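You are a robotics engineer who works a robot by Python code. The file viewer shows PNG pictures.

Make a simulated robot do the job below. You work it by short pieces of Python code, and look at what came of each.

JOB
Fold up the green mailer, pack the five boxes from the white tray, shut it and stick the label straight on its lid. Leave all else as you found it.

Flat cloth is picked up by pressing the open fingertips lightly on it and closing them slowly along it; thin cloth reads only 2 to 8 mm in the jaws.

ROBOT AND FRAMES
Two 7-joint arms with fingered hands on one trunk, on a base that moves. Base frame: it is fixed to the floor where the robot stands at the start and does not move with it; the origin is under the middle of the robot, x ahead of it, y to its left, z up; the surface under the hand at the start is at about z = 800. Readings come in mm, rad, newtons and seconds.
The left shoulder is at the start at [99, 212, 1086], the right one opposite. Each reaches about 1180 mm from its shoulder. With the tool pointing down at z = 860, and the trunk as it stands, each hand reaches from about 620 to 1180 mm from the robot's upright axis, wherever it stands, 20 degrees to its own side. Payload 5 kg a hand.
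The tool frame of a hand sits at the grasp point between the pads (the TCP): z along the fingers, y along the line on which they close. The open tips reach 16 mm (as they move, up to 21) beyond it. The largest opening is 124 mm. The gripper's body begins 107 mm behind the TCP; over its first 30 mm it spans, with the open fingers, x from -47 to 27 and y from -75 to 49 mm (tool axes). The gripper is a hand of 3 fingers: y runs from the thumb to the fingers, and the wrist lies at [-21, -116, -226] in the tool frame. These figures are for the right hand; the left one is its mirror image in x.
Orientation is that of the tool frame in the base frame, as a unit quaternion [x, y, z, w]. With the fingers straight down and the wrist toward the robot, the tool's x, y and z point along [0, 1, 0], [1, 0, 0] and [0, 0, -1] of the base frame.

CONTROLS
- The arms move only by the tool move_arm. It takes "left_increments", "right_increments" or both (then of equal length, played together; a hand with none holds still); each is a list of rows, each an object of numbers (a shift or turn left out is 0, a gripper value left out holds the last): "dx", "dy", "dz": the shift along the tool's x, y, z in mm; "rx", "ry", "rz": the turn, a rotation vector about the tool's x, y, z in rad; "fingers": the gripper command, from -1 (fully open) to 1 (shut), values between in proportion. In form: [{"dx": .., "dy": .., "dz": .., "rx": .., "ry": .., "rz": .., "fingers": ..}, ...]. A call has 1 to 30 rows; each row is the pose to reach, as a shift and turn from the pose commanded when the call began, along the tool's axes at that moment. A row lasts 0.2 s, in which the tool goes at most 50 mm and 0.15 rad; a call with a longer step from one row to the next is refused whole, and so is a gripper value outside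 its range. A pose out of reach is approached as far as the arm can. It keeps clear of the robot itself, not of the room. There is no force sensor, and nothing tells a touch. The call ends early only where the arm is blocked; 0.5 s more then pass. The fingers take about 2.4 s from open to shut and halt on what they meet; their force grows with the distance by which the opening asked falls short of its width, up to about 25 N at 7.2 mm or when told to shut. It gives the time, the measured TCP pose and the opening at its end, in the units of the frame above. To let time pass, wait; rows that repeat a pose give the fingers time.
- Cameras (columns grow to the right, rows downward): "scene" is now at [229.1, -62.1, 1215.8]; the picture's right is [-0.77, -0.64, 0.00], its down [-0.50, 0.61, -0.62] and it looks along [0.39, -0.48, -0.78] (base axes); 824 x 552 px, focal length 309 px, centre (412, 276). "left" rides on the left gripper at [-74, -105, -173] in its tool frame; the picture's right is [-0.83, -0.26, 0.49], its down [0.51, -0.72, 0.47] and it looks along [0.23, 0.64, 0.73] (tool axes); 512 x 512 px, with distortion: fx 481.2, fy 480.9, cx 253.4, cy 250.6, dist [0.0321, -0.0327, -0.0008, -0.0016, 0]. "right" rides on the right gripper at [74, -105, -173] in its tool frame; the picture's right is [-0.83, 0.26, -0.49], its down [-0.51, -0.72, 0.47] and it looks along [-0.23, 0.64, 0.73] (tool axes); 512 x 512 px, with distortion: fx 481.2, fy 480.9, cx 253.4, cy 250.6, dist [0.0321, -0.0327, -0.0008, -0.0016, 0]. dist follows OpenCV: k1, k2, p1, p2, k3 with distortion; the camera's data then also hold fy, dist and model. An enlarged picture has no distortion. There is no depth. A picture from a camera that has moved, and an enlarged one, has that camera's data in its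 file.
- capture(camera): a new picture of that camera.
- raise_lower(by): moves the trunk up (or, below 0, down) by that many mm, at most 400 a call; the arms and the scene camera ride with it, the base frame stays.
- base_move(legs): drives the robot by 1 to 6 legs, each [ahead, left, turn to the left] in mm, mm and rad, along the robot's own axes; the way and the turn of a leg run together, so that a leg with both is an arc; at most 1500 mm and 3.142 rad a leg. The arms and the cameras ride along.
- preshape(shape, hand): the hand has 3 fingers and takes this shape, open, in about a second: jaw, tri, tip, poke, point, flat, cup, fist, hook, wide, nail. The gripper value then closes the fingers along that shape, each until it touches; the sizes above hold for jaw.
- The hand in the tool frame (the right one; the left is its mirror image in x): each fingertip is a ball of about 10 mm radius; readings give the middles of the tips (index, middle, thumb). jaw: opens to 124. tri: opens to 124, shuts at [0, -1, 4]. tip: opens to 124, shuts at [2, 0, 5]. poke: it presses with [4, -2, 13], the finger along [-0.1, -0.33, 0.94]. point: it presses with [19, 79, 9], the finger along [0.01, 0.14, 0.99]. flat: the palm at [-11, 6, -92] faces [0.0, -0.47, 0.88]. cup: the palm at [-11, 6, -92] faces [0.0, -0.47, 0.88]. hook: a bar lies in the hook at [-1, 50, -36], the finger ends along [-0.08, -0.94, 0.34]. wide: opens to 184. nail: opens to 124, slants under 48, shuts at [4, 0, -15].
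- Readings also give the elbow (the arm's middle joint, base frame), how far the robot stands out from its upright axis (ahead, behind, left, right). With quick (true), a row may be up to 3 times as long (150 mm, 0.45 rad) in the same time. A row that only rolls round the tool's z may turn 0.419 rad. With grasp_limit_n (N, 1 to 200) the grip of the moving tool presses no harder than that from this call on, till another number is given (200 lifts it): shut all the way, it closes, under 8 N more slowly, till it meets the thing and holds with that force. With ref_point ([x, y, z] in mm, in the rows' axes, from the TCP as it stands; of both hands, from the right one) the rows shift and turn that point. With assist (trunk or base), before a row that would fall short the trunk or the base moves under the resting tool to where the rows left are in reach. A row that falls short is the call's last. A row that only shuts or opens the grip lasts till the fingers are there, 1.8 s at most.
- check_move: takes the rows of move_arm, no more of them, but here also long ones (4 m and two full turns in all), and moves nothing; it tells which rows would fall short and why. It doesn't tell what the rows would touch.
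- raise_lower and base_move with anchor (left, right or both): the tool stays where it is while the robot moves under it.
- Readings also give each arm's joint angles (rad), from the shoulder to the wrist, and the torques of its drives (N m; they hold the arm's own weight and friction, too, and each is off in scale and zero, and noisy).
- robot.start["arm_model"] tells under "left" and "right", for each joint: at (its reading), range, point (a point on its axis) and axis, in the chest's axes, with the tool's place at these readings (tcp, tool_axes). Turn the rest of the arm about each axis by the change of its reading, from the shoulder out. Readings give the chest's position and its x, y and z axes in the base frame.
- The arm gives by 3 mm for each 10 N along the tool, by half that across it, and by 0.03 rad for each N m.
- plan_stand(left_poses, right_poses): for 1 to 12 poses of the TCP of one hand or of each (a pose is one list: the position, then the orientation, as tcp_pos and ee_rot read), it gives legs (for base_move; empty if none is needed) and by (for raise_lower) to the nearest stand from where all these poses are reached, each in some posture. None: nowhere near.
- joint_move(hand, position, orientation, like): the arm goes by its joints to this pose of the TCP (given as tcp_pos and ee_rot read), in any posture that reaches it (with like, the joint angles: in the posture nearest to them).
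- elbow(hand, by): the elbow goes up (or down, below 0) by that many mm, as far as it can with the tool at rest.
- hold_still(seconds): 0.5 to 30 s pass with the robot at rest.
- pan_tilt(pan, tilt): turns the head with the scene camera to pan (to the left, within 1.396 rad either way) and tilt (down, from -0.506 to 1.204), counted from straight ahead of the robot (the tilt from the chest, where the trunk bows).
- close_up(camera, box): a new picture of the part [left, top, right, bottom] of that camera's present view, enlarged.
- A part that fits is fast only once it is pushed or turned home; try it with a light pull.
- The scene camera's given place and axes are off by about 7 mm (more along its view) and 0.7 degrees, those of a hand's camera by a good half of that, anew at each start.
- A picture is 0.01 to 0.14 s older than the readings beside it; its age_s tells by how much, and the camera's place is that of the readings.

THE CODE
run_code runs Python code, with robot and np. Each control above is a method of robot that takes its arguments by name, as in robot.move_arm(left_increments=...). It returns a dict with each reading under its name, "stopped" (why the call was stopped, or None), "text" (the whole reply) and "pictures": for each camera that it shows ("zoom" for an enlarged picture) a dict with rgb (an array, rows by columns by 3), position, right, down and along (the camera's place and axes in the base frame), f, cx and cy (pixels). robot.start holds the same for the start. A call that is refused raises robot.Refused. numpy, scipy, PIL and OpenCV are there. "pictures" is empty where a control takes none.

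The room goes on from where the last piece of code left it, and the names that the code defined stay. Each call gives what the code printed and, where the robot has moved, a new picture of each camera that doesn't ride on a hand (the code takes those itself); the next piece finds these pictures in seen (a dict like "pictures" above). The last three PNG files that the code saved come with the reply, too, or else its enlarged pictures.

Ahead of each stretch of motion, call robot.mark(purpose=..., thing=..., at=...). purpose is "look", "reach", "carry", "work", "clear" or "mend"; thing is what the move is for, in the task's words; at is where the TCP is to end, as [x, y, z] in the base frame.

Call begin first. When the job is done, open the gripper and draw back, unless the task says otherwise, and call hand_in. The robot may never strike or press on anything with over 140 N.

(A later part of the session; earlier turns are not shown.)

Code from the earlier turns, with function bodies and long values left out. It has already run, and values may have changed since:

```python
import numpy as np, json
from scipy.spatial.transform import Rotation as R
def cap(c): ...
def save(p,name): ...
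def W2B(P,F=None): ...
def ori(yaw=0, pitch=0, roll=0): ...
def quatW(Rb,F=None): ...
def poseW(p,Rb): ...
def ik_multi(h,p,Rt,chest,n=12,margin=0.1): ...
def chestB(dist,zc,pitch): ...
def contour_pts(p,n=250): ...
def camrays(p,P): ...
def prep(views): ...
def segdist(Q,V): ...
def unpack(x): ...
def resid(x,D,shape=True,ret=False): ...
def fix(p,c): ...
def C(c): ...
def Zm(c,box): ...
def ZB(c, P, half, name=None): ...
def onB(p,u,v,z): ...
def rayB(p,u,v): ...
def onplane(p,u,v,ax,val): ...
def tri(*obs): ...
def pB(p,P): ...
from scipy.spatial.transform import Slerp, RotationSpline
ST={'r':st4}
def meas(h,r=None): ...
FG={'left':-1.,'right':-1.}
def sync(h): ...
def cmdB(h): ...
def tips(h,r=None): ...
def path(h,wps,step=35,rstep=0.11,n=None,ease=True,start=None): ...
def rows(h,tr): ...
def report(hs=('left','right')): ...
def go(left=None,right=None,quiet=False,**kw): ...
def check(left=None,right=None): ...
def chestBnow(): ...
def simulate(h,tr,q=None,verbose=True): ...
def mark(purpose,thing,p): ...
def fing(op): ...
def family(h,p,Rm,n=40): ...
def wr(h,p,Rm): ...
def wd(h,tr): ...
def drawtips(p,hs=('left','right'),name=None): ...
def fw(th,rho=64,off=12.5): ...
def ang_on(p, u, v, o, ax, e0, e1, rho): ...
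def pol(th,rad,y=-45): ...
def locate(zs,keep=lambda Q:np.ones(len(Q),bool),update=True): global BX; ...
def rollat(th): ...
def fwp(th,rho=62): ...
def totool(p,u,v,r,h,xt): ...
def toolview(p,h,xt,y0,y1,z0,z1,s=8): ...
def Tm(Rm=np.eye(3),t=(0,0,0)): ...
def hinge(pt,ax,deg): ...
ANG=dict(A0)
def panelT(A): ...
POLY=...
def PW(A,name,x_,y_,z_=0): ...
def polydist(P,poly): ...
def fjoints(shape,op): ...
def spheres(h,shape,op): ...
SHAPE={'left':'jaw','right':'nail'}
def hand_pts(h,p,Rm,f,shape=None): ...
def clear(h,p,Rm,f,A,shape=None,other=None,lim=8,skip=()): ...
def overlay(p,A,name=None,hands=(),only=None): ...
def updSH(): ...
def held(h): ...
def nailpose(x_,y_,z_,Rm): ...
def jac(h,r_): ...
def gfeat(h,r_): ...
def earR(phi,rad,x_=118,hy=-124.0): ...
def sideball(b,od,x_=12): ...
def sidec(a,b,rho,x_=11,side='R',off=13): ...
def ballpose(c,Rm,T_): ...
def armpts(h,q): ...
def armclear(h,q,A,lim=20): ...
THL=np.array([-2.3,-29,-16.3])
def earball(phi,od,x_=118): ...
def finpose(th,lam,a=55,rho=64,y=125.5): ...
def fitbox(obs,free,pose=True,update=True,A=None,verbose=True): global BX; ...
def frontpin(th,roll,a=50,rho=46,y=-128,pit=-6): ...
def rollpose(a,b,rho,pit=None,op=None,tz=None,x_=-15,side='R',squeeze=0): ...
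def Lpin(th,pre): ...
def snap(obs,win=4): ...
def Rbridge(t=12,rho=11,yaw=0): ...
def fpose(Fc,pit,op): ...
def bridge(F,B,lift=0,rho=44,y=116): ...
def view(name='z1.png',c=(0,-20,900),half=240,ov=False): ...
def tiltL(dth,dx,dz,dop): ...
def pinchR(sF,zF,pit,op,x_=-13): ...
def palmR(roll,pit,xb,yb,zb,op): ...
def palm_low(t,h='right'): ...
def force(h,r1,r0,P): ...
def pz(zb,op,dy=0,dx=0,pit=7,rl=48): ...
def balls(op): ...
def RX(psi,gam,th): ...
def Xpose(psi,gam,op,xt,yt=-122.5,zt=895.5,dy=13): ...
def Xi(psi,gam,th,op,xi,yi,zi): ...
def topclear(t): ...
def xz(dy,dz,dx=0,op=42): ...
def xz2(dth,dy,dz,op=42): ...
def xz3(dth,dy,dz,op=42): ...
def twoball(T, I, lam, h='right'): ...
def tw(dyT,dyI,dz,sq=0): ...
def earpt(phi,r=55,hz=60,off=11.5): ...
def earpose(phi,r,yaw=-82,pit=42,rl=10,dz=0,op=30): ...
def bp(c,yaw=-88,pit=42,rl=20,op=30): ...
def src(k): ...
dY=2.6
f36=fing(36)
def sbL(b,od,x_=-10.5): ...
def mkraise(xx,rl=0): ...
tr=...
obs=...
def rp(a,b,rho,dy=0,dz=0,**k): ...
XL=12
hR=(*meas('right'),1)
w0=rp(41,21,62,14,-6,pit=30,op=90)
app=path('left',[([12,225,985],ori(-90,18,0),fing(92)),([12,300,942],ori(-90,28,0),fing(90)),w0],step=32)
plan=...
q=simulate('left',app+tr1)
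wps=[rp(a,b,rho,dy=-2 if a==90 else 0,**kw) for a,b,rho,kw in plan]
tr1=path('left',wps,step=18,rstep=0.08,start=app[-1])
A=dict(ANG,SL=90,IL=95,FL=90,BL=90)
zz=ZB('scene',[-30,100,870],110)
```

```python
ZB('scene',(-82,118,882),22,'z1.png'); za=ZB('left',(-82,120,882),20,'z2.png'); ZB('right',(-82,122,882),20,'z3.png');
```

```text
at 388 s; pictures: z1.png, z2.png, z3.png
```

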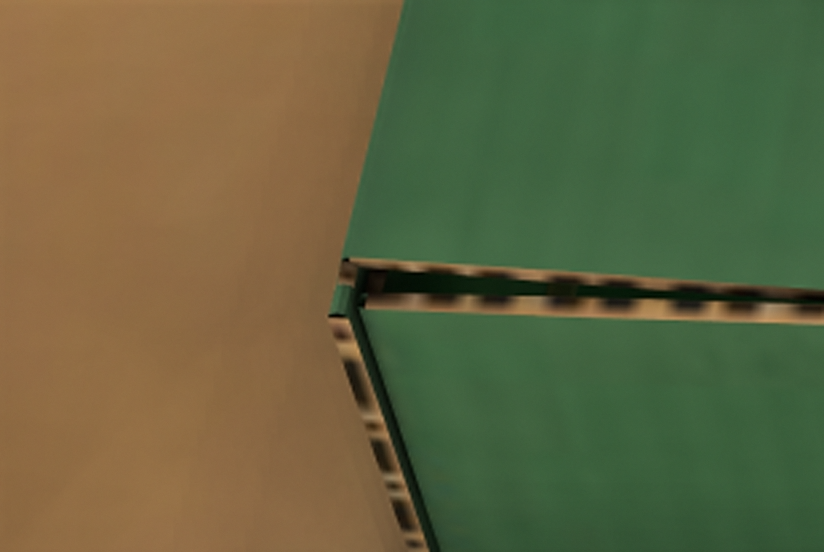

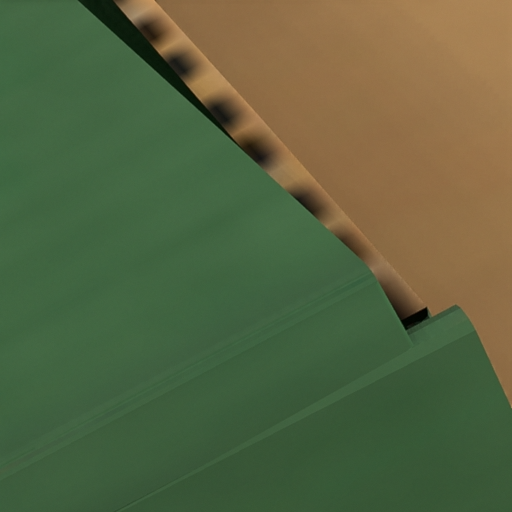

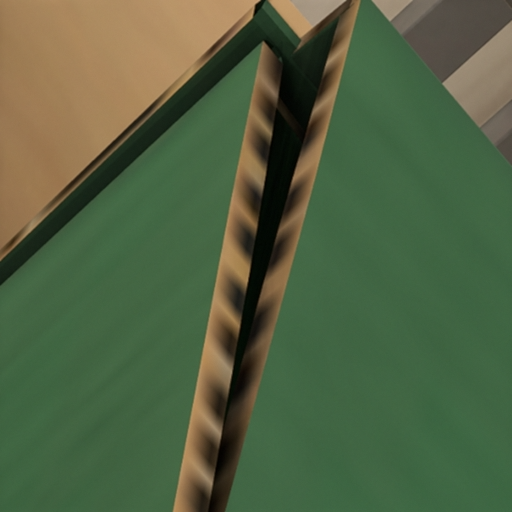

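```python
plan=[(90,110,60,dict(tz=62,squeeze=1)),(90,125,58,dict(tz=61,squeeze=1))]
wps=[rp(a,b,rho,dy=-2,**kw) for a,b,rho,kw in plan]
tr=path('left',wps,step=7,rstep=0.07)
mark('work','left inner wall of the mailer',tr[-1][0])
go(left=tr)
ZB('right',(-82,122,882),20,'z3.png'); ZB('left',(-82,120,882),20,'z2.png'); view('z1.png',c=(0,60,860),half=130);
```

```text
L tcp [ 12.8 106.9 864.3] err [ 0.8  1.9 -2. ] rot err [-0.001  0.003 -0.002] open 50.6 elbow [-296.  513. 1073.]
   tips [[4.5, 75.5, 859.7], [29.7, 71.1, 860.0], [13.5, 141.7, 861.3]] q [1.241, 0.85, -1.019, 1.824, -1.553, 1.197, 2.299]
at 390 s; pictures: scene, z3.png, z2.png, z1.png
```

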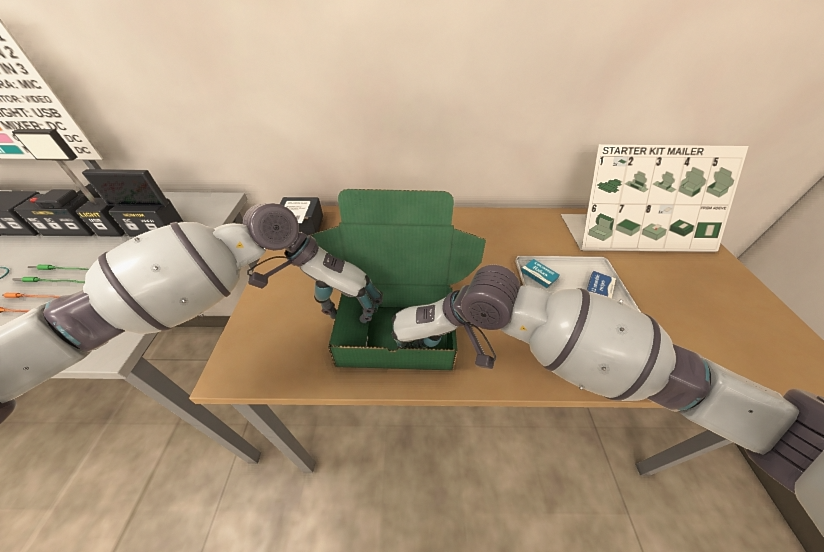

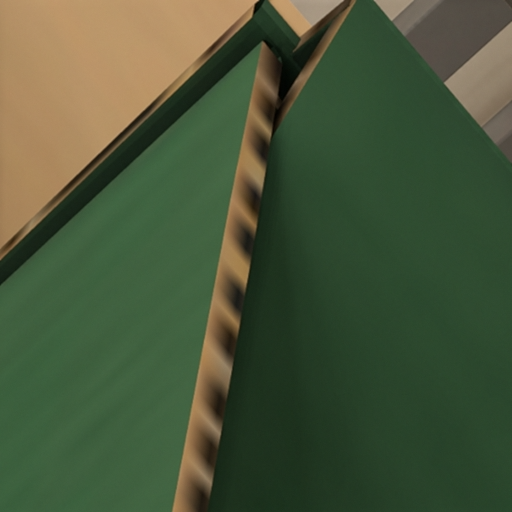

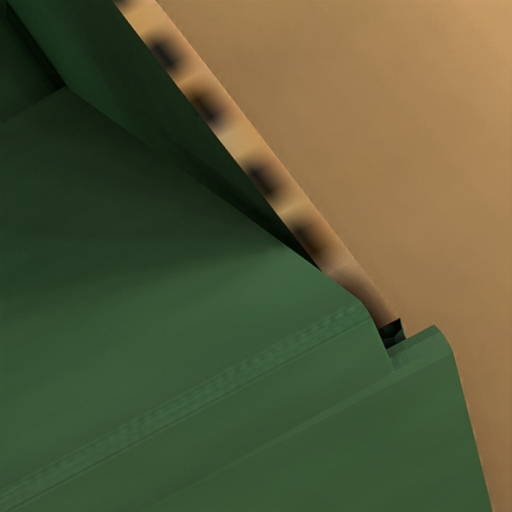

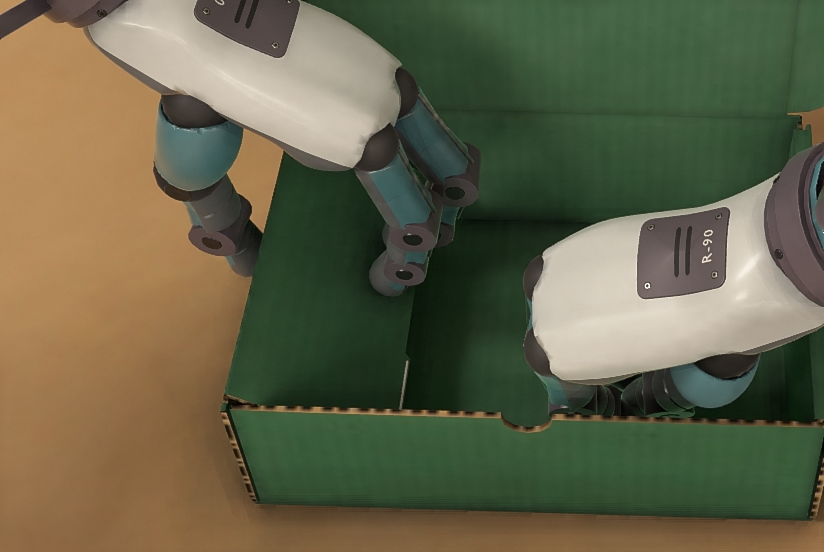

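```python
zr=ZB('right',(-81,126,886),14,'z3.png'); zs=ZB('scene',(-82,122,882),14,'z1.png'); zl=ZB('left',(-82,126,884),12,'z2.png')
for z in (zr,zl,zs):
    print(pB(z,np.array([(-85.3,128.5,882),(-81.5,128.5,882),(-81.5,124.5,882),(-81.5,128.5,886)])).round(0).tolist(),W2B(z['position']).round(0))
```

```text
[[159.0, 43.0], [205.0, 95.0], [200.0, 126.0], [261.0, 42.0]] [-152. -148.  969.]
[[387.0, 287.0], [310.0, 328.0], [261.0, 265.0], [298.0, 289.0]] [ -57.  205. 1038.]
[[372.0, 317.0], [379.0, 291.0], [410.0, 291.0], [373.0, 274.0]] [-406.  -42. 1430.]
at 390 s; pictures: z3.png, z1.png, z2.png
```

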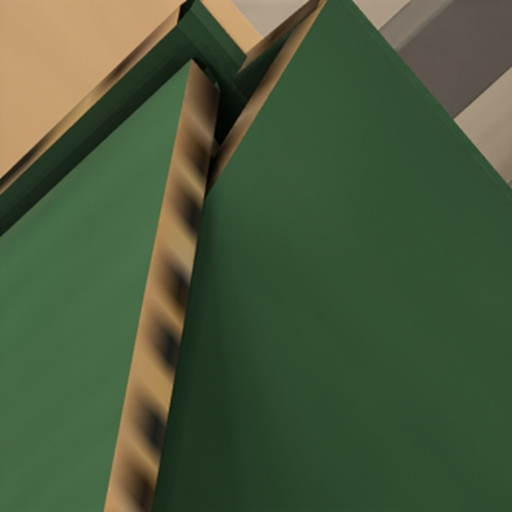

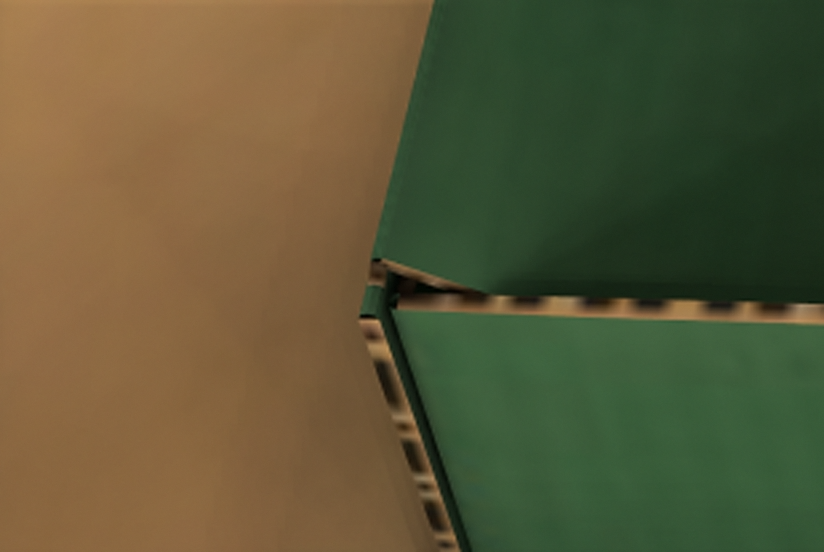

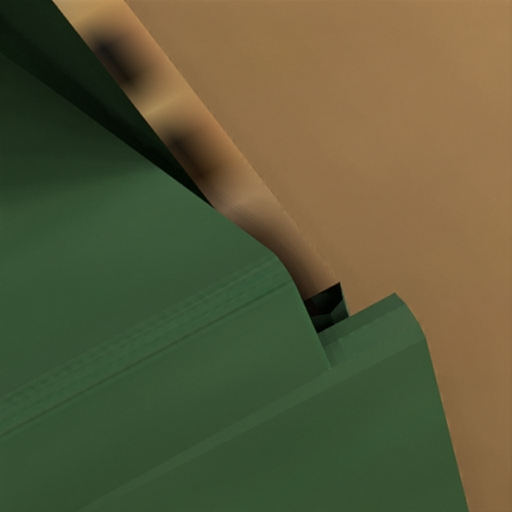

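```python
def pinchL(yF,zF,zT,yT=140,x_=None):
    F2=np.array([yF+dY,zF]); T2=np.array([yT+dY,zT]); d=F2-T2; op=np.linalg.norm(d)-20.7; pit=np.degrees(np.arctan2(d[1],-d[0]))
    Rm=ori(-90,pit,0); return (np.array([XL if x_ is None else x_,F2[0],F2[1]])-Rm@np.array([0,op/2+10,4.5]),Rm,fing(max(op,0)))
pl_=[((81.3,852.5,857),140),((88.4,842.8,851),152),((95.5,832.3,842),163),((100,827,836.5),168)]
wps=[pinchL(*k,yT=139) for k,b in pl_]
hR=(*meas('right'),1)
cl=[clear('left',t[0]-[0,dY,0],t[1],t[2],dict(ANG,SL=90,IL=b,FL=90,BL=90),other=hR,lim=8,skip=[(n,k) for n in ('i2','m2','t2') for k in ('IL','SL','FL','BL')]) for t,(k,b) in zip(wps,pl_)]
print(cl,[round((1-t[2])*62) for t in wps])
assert min([v for c in cl for v in c.values()]+[9])>=0
tr=path('left',wps,step=7,rstep=0.06)
mark('work','left inner wall of the mailer',tr[-1][0])
go(left=tr)
zr=ZB('right',(-78,122,880),22,'z3.png'); zl=ZB('left',(-82,126,884),12,'z2.png'); zs=view('z1.png',c=(0,60,860),half=130)
```

```text
[{'t1-SL': 8, 't1-sL': 8, 't2-sL': 7}, {'t1-SL': 6, 't1-sL': 7}, {'t1-SL': 6, 't1-sL': 6}, {'t1-SL': 6, 't1-sL': 7}] [37, 31, 24, 19]
L tcp [ 12.  119.6 837.5] err [ 0.  -1.1  1.5] rot err [-0.001  0.002  0.002] open 37.4 elbow [-270.  496. 1076.]
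   tips [[3.0, 95.5, 827.6], [27.1, 91.5, 824.8], [11.9, 143.2, 840.8]] q [1.3, 0.805, -1.119, 1.822, -1.749, 1.309, 2.421]
at 396 s; pictures: scene, z3.png, z2.png, z1.png
```

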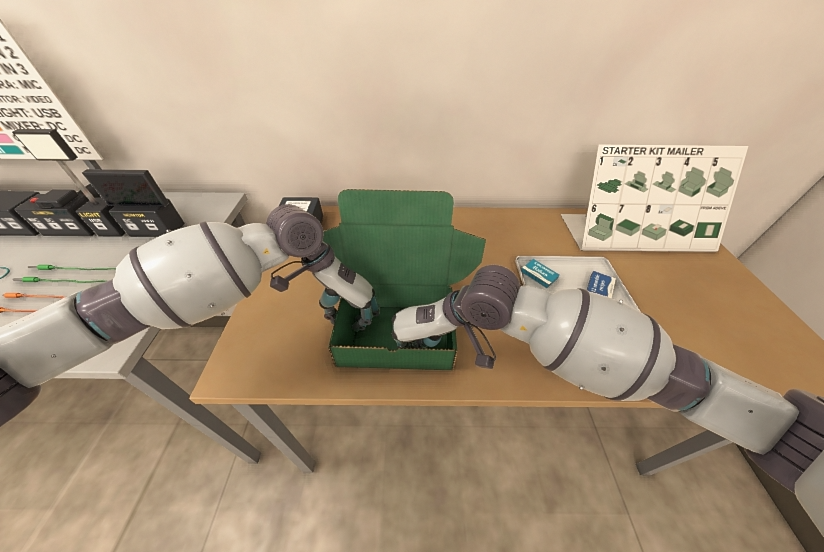

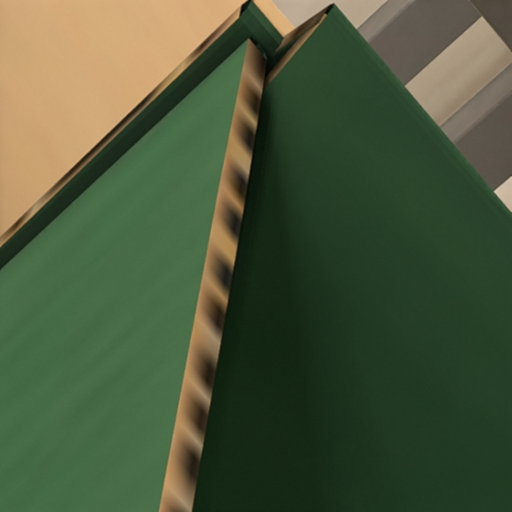

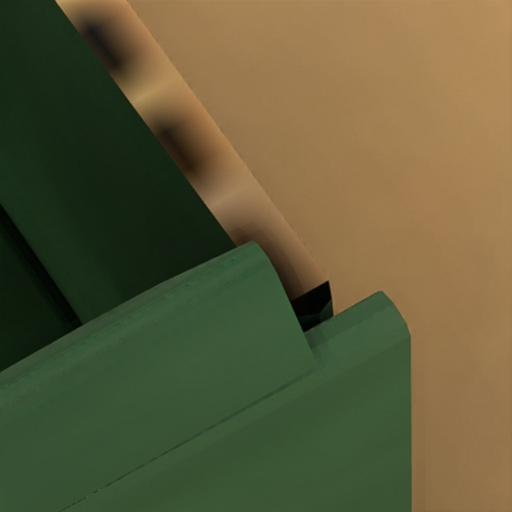

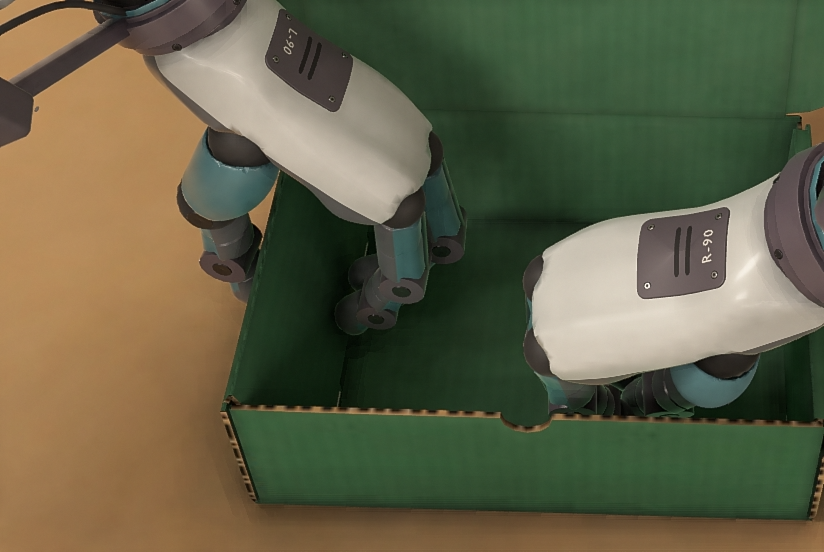

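```python
print(ST['r']['right_fingertips'])
IXR=np.array([8,6,5.])
RP=ori(96,18,-20); pA,_=ballpose((-58,128,897+7),RP,IXR); print(pA)
A=dict(ANG,SL=90,IL=160,FL=90,BL=90)
hL=(*meas('left'),fing(34))
p0,R0=cmdB('right')
trR=path('right',[(np.array([-38,-44,850]),R0,1),(np.array([-52,-5,915]),Slerp([0,1],R.from_matrix([R0,RP]))(0.6).as_matrix(),1),(pA+[-6,-25,14],RP,1),(pA,RP,1)])
print(len(trR),[(i,c) for i,t in enumerate(trR) for c in [clear('right',*t,A,other=hL,lim=5)] if c]); print(clear('right',pA-[0,0,15],RP,1,A,other=hL,lim=12))
q=simulate('right',trR); print(armclear('right',q,A,30),wd('right',trR)[-1]); rr=check(right=trR+[(pA-[0,0,38],RP,1)])
```

```text
[[10.5, 3.0, 2.7], [-14.9, 2.2, 3.2], [-3.3, -5.0, 1.9]]
[-51.38775233 120.64712393 909.21664587]
9 [(0, {'i2-base': 4})]
{'i2-FL': 4, 't2-FL': 6, 'i2-SL': -3, 'm2-SL': 5, 't2-SL': 6, 'i2-sL': -3, 'm2-sL': 5, 't2-sL': 0, 'i2-IL': 1, 'm2-IL': 6, 't2-IL': 0}
right sim worst 0.0006 q [ 1.12  0.54 -1.08  2.07 -2.14  0.85  2.66] elbow [-242. -465.  976.] wrist [ -90.  -62. 1082.]
{} 534
check 10 every row is in reach
right fingertips at the last pose, as now bent (base frame): [[444.0, -177.0, 867.0], [466.0, -187.0, 875.0], [452.0, -189.0, 870.0]]
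at 398 s; pictures: scene
```

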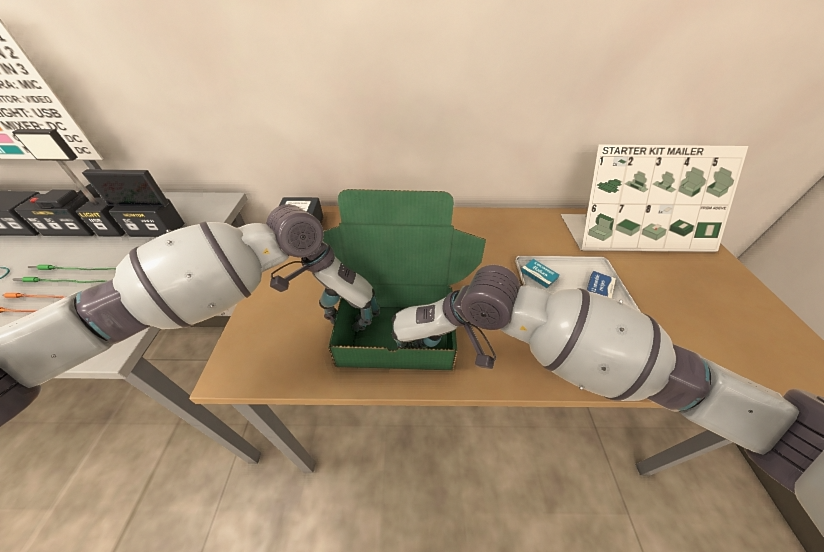

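```python
IXR=np.array([10,4,3.5]); pA,_=ballpose((-60,129,898.5+6),RP,IXR)
trR=path('right',[(np.array([-38,-44,850]),R0,1),(np.array([-52,-5,915]),Slerp([0,1],R.from_matrix([R0,RP]))(0.6).as_matrix(),1),(pA+[-6,-25,14],RP,1),(pA,RP,1)],step=30)
mark('reach','top of the left side wall of the mailer',pA)
go(right=trR); report(['left'])
zr=ZB('right',(-72,124,886),28,'z3.png'); zl=ZB('left',(-70,126,890),30,'z2.png')
for z in (zr,zl): print(pB(z,np.vstack([[(-85.3,128.5,882),(-81.5,124.5,887)],tips('right')[0]])).round(0).tolist())
```

```text
R tcp [-52.8 124.3 910.2] err [-1.6  0.3  0.6] rot err [-0.005  0.     0.003] open 0.0 elbow [-236. -462.  976.]
   tips [[-61.8, 131.0, 905.2], [-38.5, 128.0, 913.2], [-51.2, 121.5, 907.9]] q [1.133, 0.532, -1.089, 2.075, -2.15, 0.853, 2.676]
L tcp [ 13.6 121.6 835.4] err [ 1.6  0.9 -0.6] rot err [-0.001  0.002  0.002] open 25.2 elbow [-271.  497. 1075.]
   tips [[4.7, 103.6, 826.0], [29.9, 101.5, 825.9], [12.3, 140.1, 837.4]] q [1.299, 0.806, -1.121, 1.822, -1.752, 1.307, 2.419]
[[161.0, 170.0], [210.0, 197.0], [463.0, 204.0]]
[[426.0, 229.0], [375.0, 204.0], [228.0, 283.0]]
at 401 s; pictures: scene, z3.png, z2.png
```

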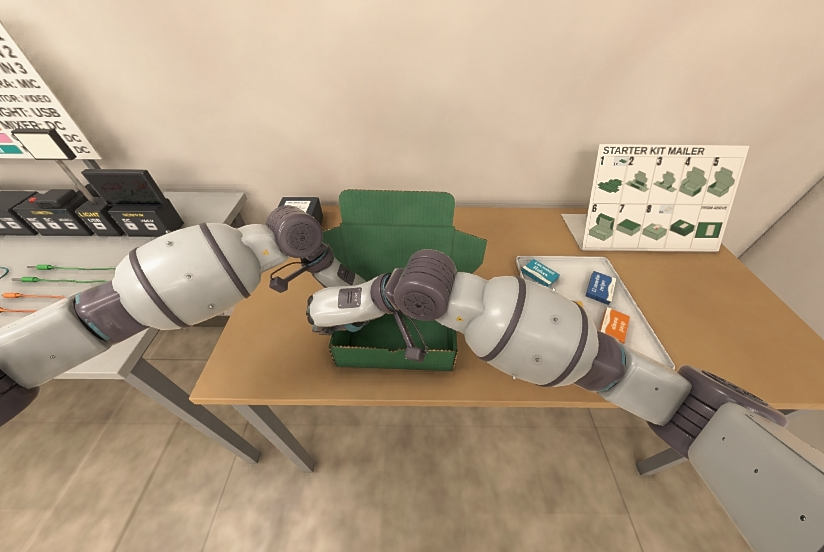

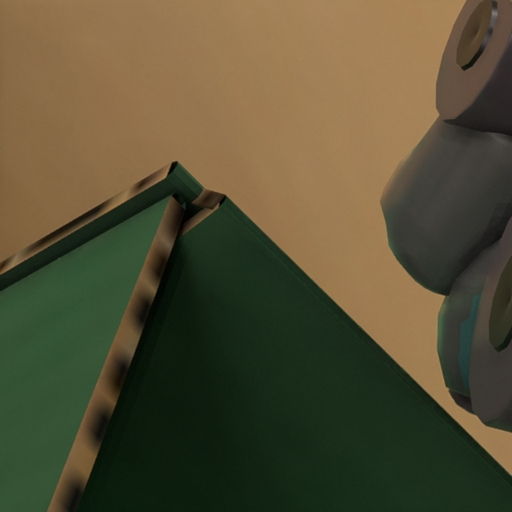

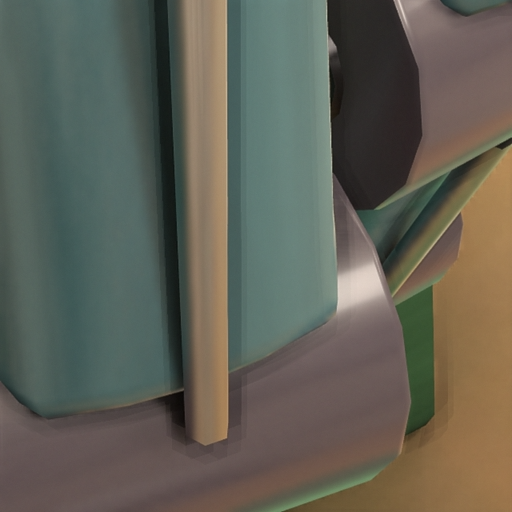

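```python
print(onB(zr,171,170,882).round(1))
for z_ in (885.5,886.5,887.5): print(z_,[onB(zr,u,v,z_).round(1).tolist() for u,v in [(222,203),(368,343),(506,478)]])
print(pB(zr,np.array([(-81.5,128.5,882),(-81.5,124.5,882),(-81.5,128.5,886),(-77.5,128.5,882)])).round(0),W2B(zr['position']))
```

```text
[-84.1 129.6 882. ]
885.5 [[-78.8, 127.2, 885.5], [-53.8, 127.2, 885.5], [-27.9, 126.9, 885.5]]
886.5 [[-79.4, 125.9, 886.5], [-54.7, 125.9, 886.5], [-29.0, 125.6, 886.5]]
887.5 [[-80.1, 124.6, 887.5], [-55.5, 124.6, 887.5], [-30.1, 124.3, 887.5]]
[[185. 192.]
 [176. 217.]
 [211. 177.]
 [209. 215.]] [-162.00088019  -30.79909822 1008.85989341]
at 401 s; pictures: none, as the robot has not moved
```

```python
r0=ST['r']
pLc,RLc2=cmdB('left'); RLn=ori(-90,-13,0)
mark('work','press the top of the left side wall down',pA-[0,5,12])
go(left=[(pLc+[0,1.5,-1],RLc2,1)],grasp_limit_n=8,quiet=True)
pA2=pA+[1,-4,0]
trR=[(pA2+d,RP,1) for d in ([0,0,-5],[0,-0.3,-10],[0,-1,-16],[0,-2,-22],[0,-3,-27],[0,-3.5,-30])]
trL=path('left',[(np.array([12,126.5,829]),RLn,1)],n=6)
go(left=trL,right=trR)
print(force('right',ST['r'],r0,tips('right')[0]))
zr=ZB('right',(-74,124,884),22,'z3.png')
```

```text
L tcp [ 13.3 126.5 827.8] err [ 1.3  0.  -1.2] rot err [ 0.002  0.008 -0.006] open 18.1 elbow [-276.  499. 1073.]
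   tips [[3.9, 113.2, 821.8], [28.6, 110.1, 819.7], [13.8, 140.3, 828.7]] q [1.283, 0.813, -1.117, 1.808, -1.738, 1.293, 2.388]
R tcp [-53.  118.9 897.5] err [-2.8  2.4 17.9] rot err [ 0.021 -0.003  0.004] open 0.0 elbow [-249. -471.  972.]
   tips [[-59.7, 126.9, 892.3], [-38.7, 122.5, 900.6], [-49.7, 115.6, 894.4]] q [1.107, 0.553, -1.091, 2.061, -2.129, 0.801, 2.632]
(array([ -0.8,   0.4, -34.7]), array([-0.7, -1.5,  0.6, -0. , -0. ,  0.1, -0. ]))
at 403 s; pictures: scene, z3.png
```

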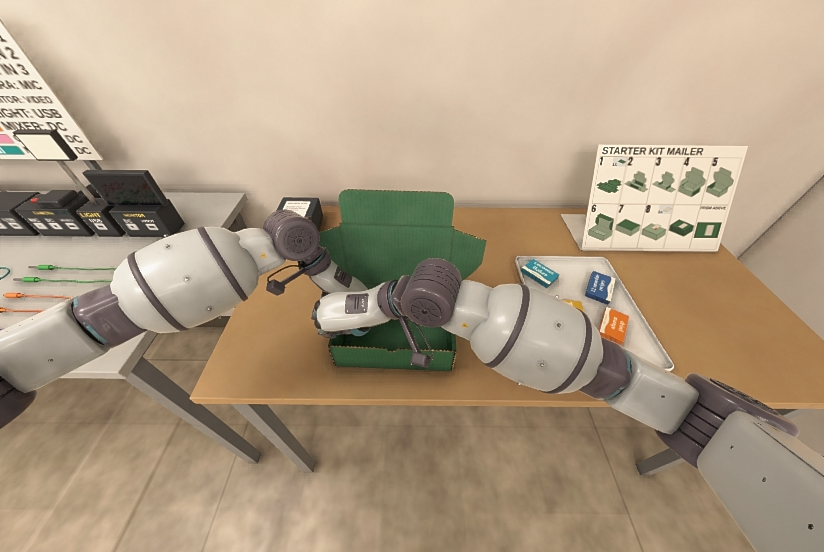

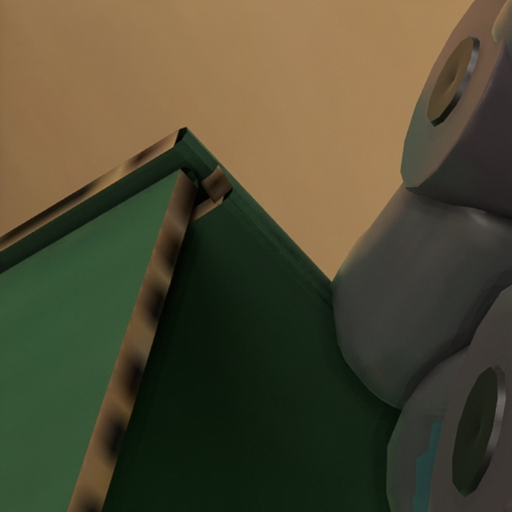

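```python
def hmeas(z,oc,ap,s=1):
    P0=onB(z,*oc,882); best=None
    for ph in np.arange(-10,80,0.5):
        for dx in np.arange(2.5,5,0.1):
            e=np.linalg.norm(pB(z,(P0+[dx,-s*6.5*np.cos(np.radians(ph)),6.5*np.sin(np.radians(ph))])[None])[0]-ap)+abs(dx-3.8)*2
            if best is None or e<best[0]: best=(e,ph,dx)
    return P0.round(1),np.round(best,1),round(6.5*np.sin(np.radians(best[1])),1)
print(hmeas(zr,(181,137),(221,196)))
pLc=np.array([12,126.5,829])
mark('work','left inner wall of the mailer into its slots',pLc)
go(left=[(pLc+[0,0.5,-1],RLn,fing(o)) for o in (12,9,6.5,4,2)],grasp_limit_n=200)
print(force('right',ST['r'],r0,tips('right')[0]))
zr=ZB('right',(-74,124,884),22,'z3.png'); ZB('scene',(-40,118,810),50,'z1.png');
```

```text
(array([-84.2, 131.6, 882. ]), array([ 0.6, 23. ,  3.9]), np.float64(2.5))
L tcp [ 11.2 126.2 827.6] err [-0.8 -0.8 -0.4] rot err [-0.008  0.005 -0.002] open 10.8 elbow [-281.  502. 1074.]
   tips [[3.1, 114.2, 821.1], [27.1, 113.2, 820.8], [11.4, 138.0, 827.5]] q [1.281, 0.817, -1.114, 1.808, -1.735, 1.29, 2.384]
(array([  3.5,   1.6, -32.5]), array([-1.1, -0.5,  0.7, -0.5,  0.1,  0. ,  0. ]))
at 405 s; pictures: scene, z3.png, z1.png
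```

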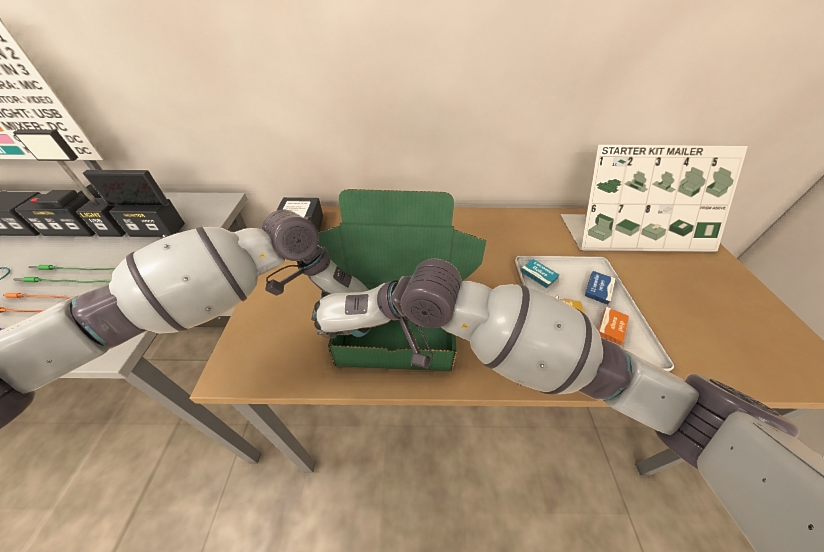

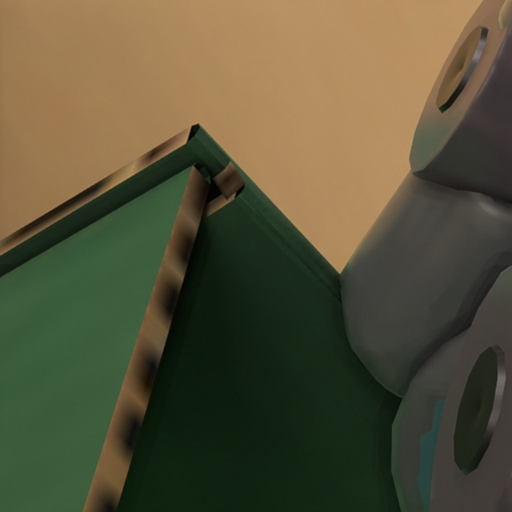

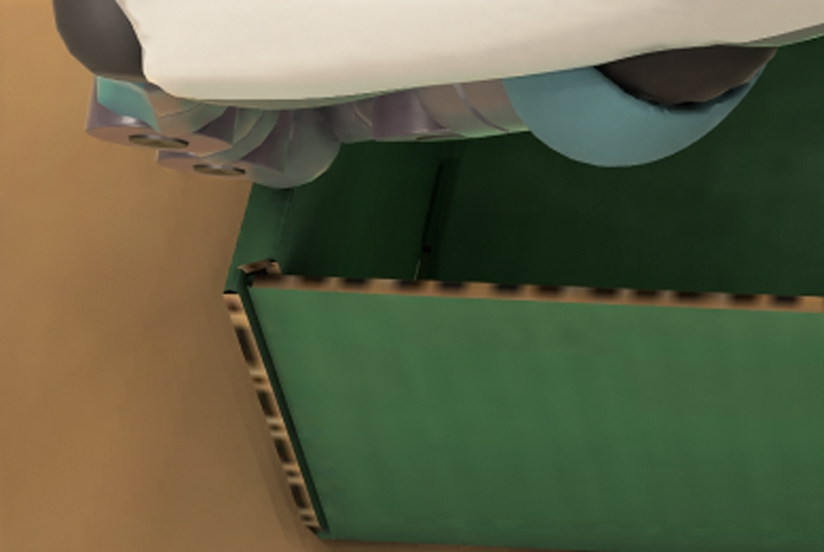

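```python
trR=[(pA2+d,RP,1) for d in ([0,-3.5,-30],[0,-3.5,-30],[0,-3.8,-33],[0,-4.2,-36],[0,-4.5,-39])]
trL=[(pLc+[0,0.5,-1],RLn,fing(o)) for o in (7,10,11.5,11.5,11.5)]
go(left=trL,right=trR)
print(force('right',ST['r'],r0,tips('right')[0]))
zr=ZB('right',(-74,124,884),22,'z3.png'); ZB('scene',(-40,118,810),50,'z1.png');
```

```text
L tcp [ 11.1 126.5 827.4] err [-0.9 -0.5 -0.6] rot err [-0.003  0.003 -0.006] open 12.5 elbow [-281.  502. 1074.]
   tips [[3.3, 114.3, 821.2], [26.2, 111.6, 820.3], [11.5, 139.1, 827.4]] q [1.283, 0.817, -1.115, 1.808, -1.737, 1.29, 2.384]
R tcp [-55.8 117.8 896.2] err [-5.6  2.3 25.6] rot err [ 0.032 -0.005  0.005] open 0.0 elbow [-251. -471.  972.]
   tips [[-60.7, 126.8, 892.4], [-40.9, 122.0, 898.8], [-52.8, 115.4, 893.5]] q [1.098, 0.557, -1.087, 2.061, -2.121, 0.785, 2.618]
(array([  2.3,   0.4, -46.3]), array([-0.4, -1.1,  0.7, -0.6,  0.2,  0.1, -0.1]))
at 407 s; pictures: scene, z3.png, z1.png
```

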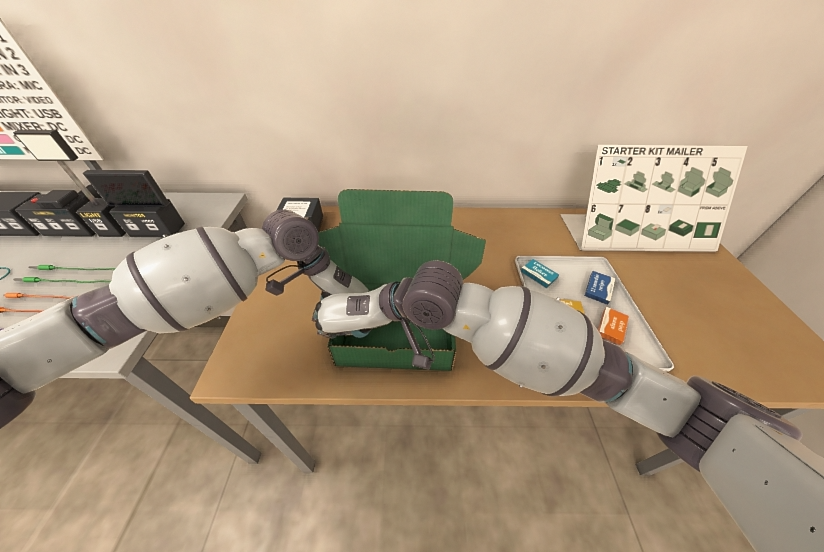

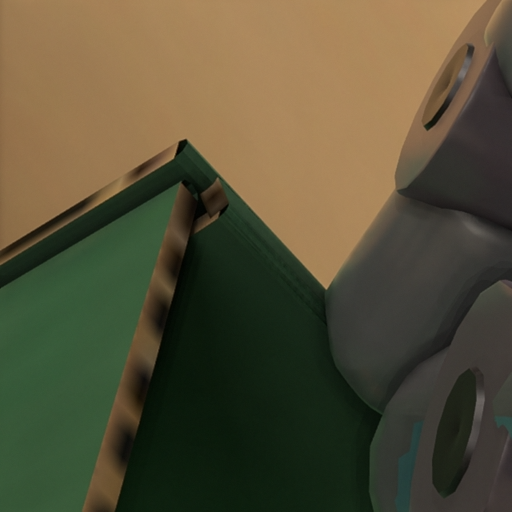

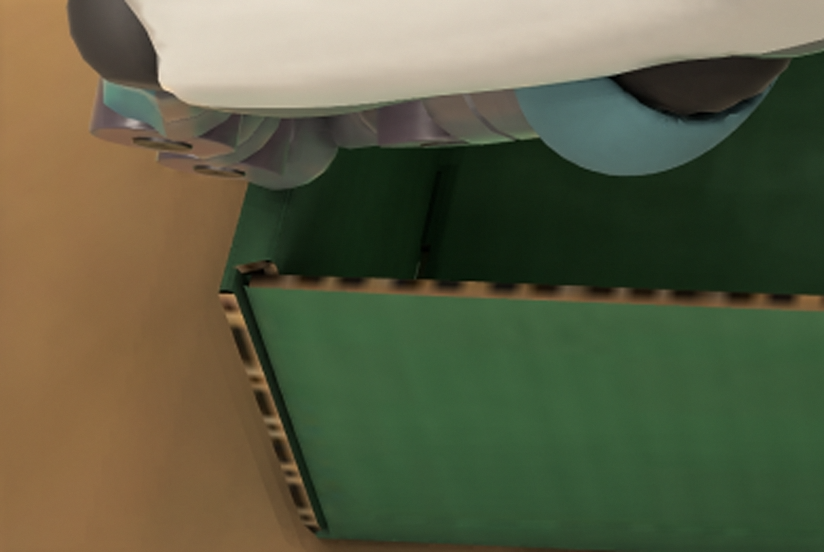

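```python
go(left=[(pLc+[0,0,-1],RLn,fing(o)) for o in (13,14.5,16)])
print(force('right',ST['r'],r0,tips('right')[0]))
zr=ZB('right',(-74,124,884),22,'z3.png'); ZB('scene',(-40,118,810),50,'z1.png'); ZB('left',(84,127,882),25,'z2.png');
```

```text
L tcp [ 11.3 126.3 827.2] err [-0.7 -0.2 -0.8] rot err [-0.003  0.003 -0.006] open 15.0 elbow [-281.  502. 1074.]
   tips [[3.6, 110.8, 818.5], [25.8, 110.0, 819.1], [11.6, 141.6, 827.4]] q [1.283, 0.815, -1.115, 1.808, -1.738, 1.29, 2.384]
(array([  3. ,   0.5, -46.4]), array([-0.9, -0.6,  0.6, -0.3,  0.1,  0. ,  0. ]))
at 408 s; pictures: scene, z3.png, z1.png, z2.png
```

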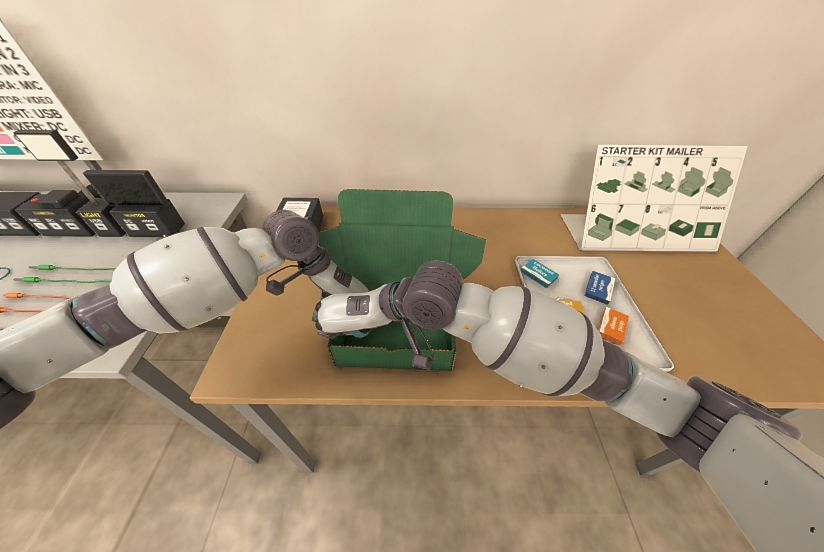

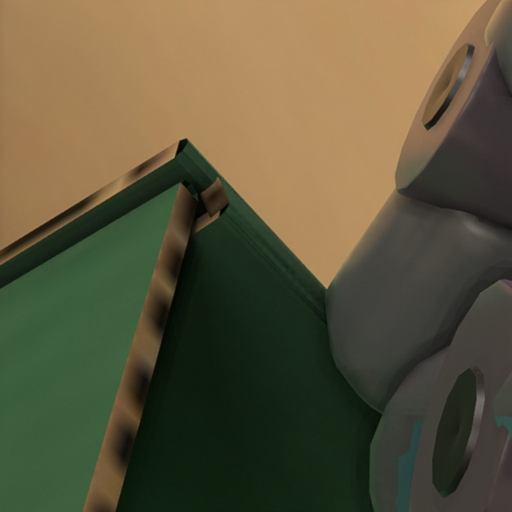

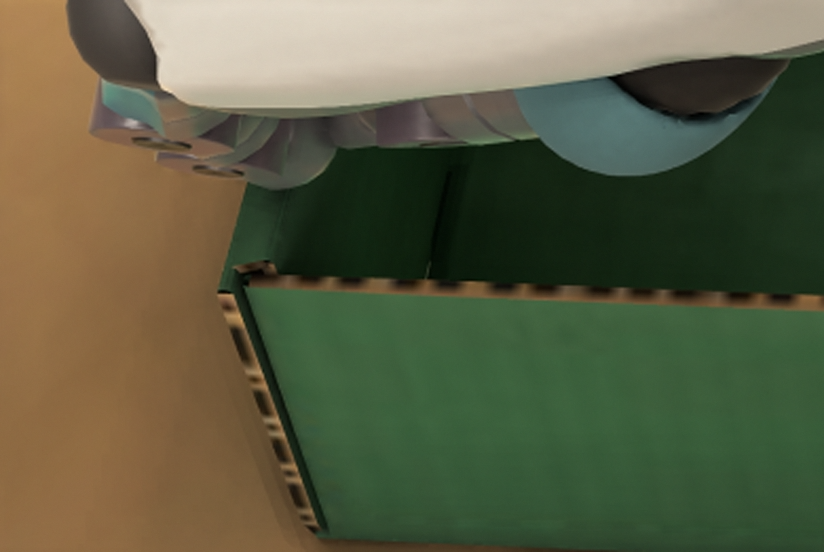

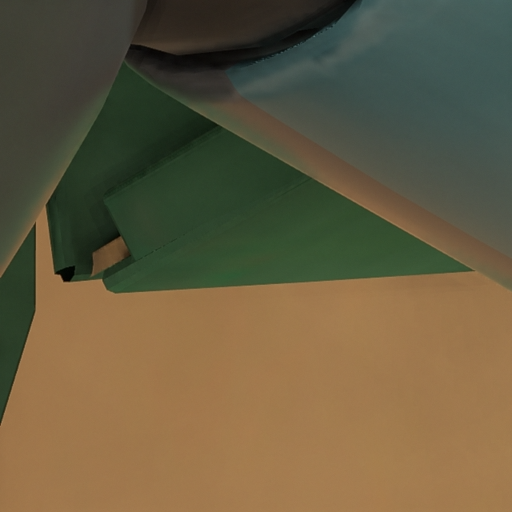

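```python
trL=[(pLc+[0,0,-1],RLn,fing(o)) for o in (14.5,13.2,12.6,12.6)]
trR=[(pA2+d,RP,1) for d in ([0.5,-5,-42],[1,-5.5,-45],[1.5,-6,-48],[2,-6.5,-51])]
mark('work','press the top of the left side wall down',pA2-[0,4,13])
go(left=trL,right=trR)
print(force('right',ST['r'],r0,tips('right')[0]))
zr=ZB('right',(-74,124,884),22,'z3.png'); ZB('scene',(-40,118,810),50,'z1.png'); ZB('left',(84,127,882),25,'z2.png');
```

```text
L tcp [ 11.3 126.2 826.7] err [-0.7 -0.3 -1.3] rot err [-0.003  0.003 -0.006] open 12.3 elbow [-279.  503. 1072.]
   tips [[3.0, 111.8, 817.8], [26.1, 111.9, 818.8], [11.6, 144.0, 827.1]] q [1.281, 0.813, -1.115, 1.801, -1.738, 1.29, 2.381]
R tcp [-54.2 116.1 896.2] err [-6.   2.6 37.6] rot err [ 0.054 -0.008  0.009] open 0.0 elbow [-254. -475.  969.]
   tips [[-59.7, 125.1, 892.8], [-39.2, 121.3, 899.6], [-51.5, 113.6, 894.1]] q [1.087, 0.562, -1.084, 2.054, -2.1, 0.761, 2.592]
(array([  6.8,   0.6, -67.3]), array([-0.7, -1.2,  1.2, -1.3,  0.3,  0.1,  0. ]))
at 410 s; pictures: scene, z3.png, z1.png, z2.png
```

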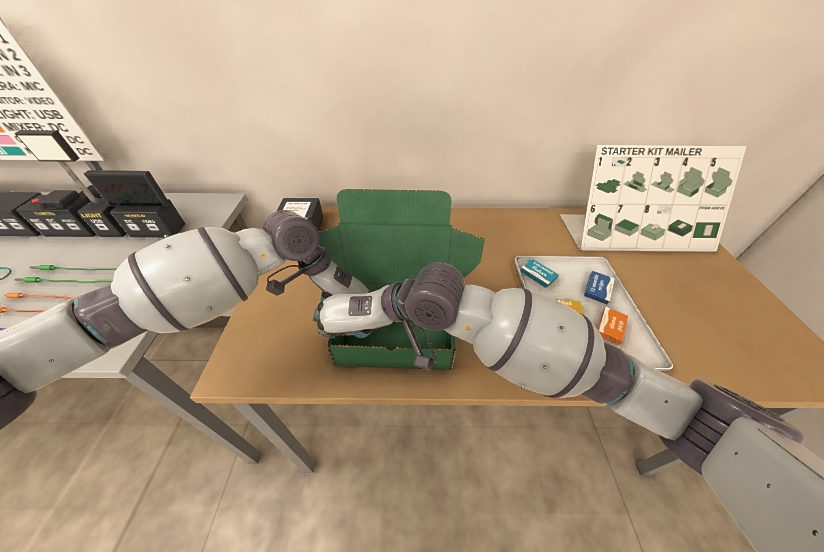

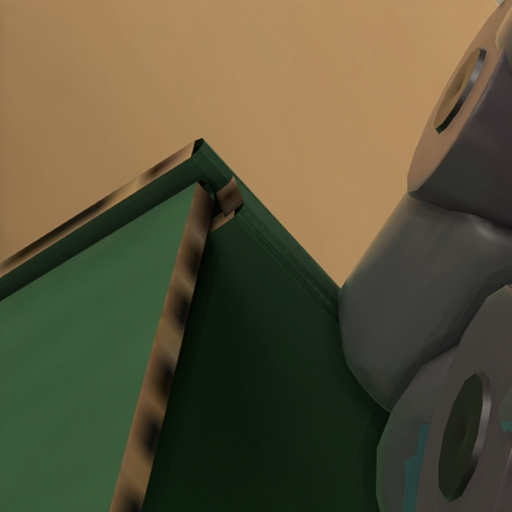

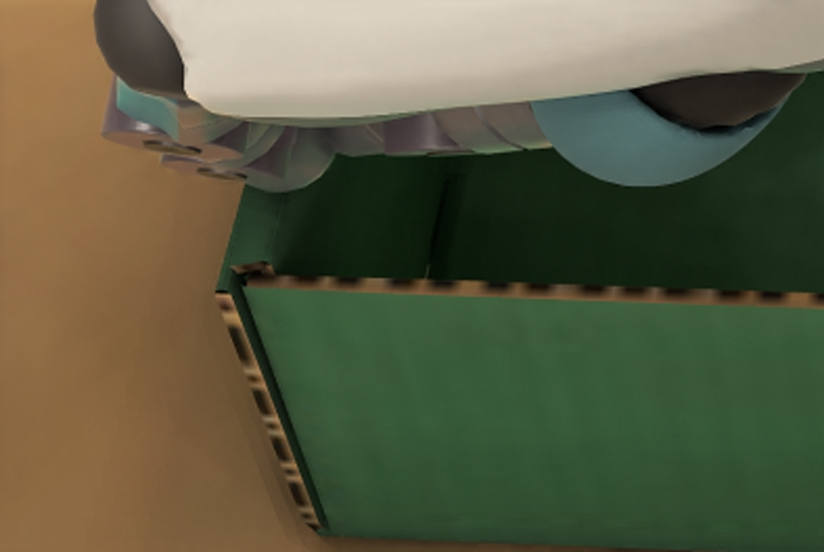

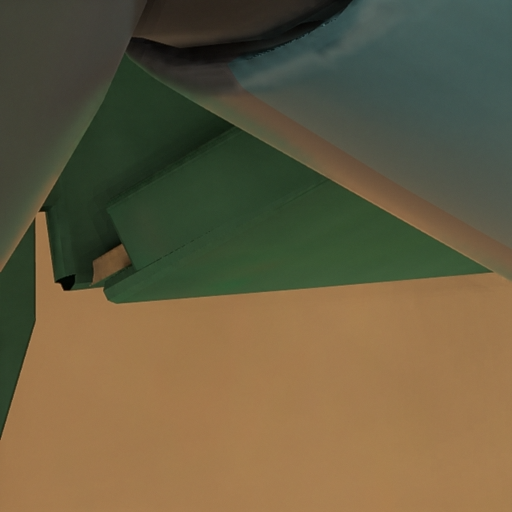

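```python
import inspect
z=view('z1.png',(0,20,870),260)
pl=C('left'); pr=C('right'); save(pl,'l.png'); save(pr,'r.png')
report(['left','right'])
print(ANG)
print({k:np.array(v).round(1).tolist() for k,v in POLY.items()})
```

```text
L tcp [ 11.3 126.2 826.7] err [-0.7 -0.3 -1.3] rot err [-0.003  0.003 -0.006] open 12.3 elbow [-279.  503. 1072.]
   tips [[3.0, 111.8, 817.8], [26.1, 111.9, 818.8], [11.6, 144.0, 827.1]] q [1.281, 0.813, -1.115, 1.801, -1.738, 1.29, 2.381]
R tcp [-54.2 116.1 896.2] err [-6.   2.6 37.6] rot err [ 0.054 -0.008  0.009] open 0.0 elbow [-254. -475.  969.]
   tips [[-59.7, 125.1, 892.8], [-39.2, 121.3, 899.6], [-51.5, 113.6, 894.1]] q [1.087, 0.562, -1.084, 2.054, -2.1, 0.761, 2.592]
{'F': np.float64(91.35903025013255), 'B': np.float64(85.12886711377259), 'FR': 90, 'FL': np.float64(87.22010751864855), 'BR': 90, 'BL': np.float64(89.73395539399108), 'SR': 90, 'SL': np.float64(40.65277644263992), 'IR': 180, 'IL': np.float64(21.980547632356068), 'lid': -1, 'WR': 0, 'WL': 0, 'T': 0}
{'base': [[-84.5, -128.5], [84.5, -128.5], [84.5, 128.5], [-84.5, 128.5]], 'F': [[-164.5, -125.0], [-84.5, -125.0], [-84.5, 125.0], [-164.5, 125.0]], 'B': [[84.5, -125.5], [166.0, -125.5], [166.0, 125.5], [84.5, 125.5]], 'lid': [[166.0, -117.8], [332.5, -117.8], [332.5, 117.8], [166.0, 117.8]], 'T': [[332.5, -112.5], [390.0, -112.5], [402.0, -105.0], [406.0, -90.0], [406.0, 90.0], [402.0, 105.0], [390.0, 112.5], [332.5, 112.5]], 'FL': [[-162.6, 125.0], [-158.7, 179.0], [-147.0, 205.0], [-90.0, 205.0], [-87.0, 202.0], [-87.0, 125.0]], 'BL': [[164.0, 125.5], [160.0, 179.5], [148.0, 205.0], [90.5, 205.0], [87.5, 202.0], [87.5, 125.5]], 'SL': [[-85.3, 128.5], [85.3, 128.5], [85.3, 209.5], [-85.3, 209.5]], 'sL': [[-81.5, 209.5], [81.5, 209.5], [81.5, 216.0], [-81.5, 216.0]], 'IL':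 [[-81.5, 216.0], [81.5, 216.0], [78.3, 295.4], [-78.3, 295.4]], 'WL': [[168.0, 117.8], [172.8, 134.5], [184.2, 151.2], [205.4, 169.5], [237.7, 189.0], [299.0, 189.0], [324.2, 117.8]], 'FR': [[-162.6, -125.0], [-158.7, -179.0], [-147.0, -205.0], [-90.0, -205.0], [-87.0, -202.0], [-87.0, -125.0]], 'BR': [[164.0, -125.5], [160.0, -179.5], [148.0, -205.0], [90.5, -205.0], [87.5, -202.0], [87.5, -125.5]], 'SR': [[-85.3, -128.5], [85.3, -128.5], [85.3, -209.5], [-85.3, -209.5]], 'sR': [[-81.5, -209.5], [81.5, -209.5], [81.5, -216.0], [-81.5, -216.0]], 'IR': [[-81.5, -216.0], [81.5, -216.0], [78.3, -295.4], [-78.3, -295.4]], 'WR': [[168.0, -117.8], [172.8, -134.5], [184.2, -151.2], [205.4, -169.5], [237.7, -189.0], [299.0, -189.0], [324.2, -117.8]]}
at 410 s; pictures: z1.png, l.png, r.png
```

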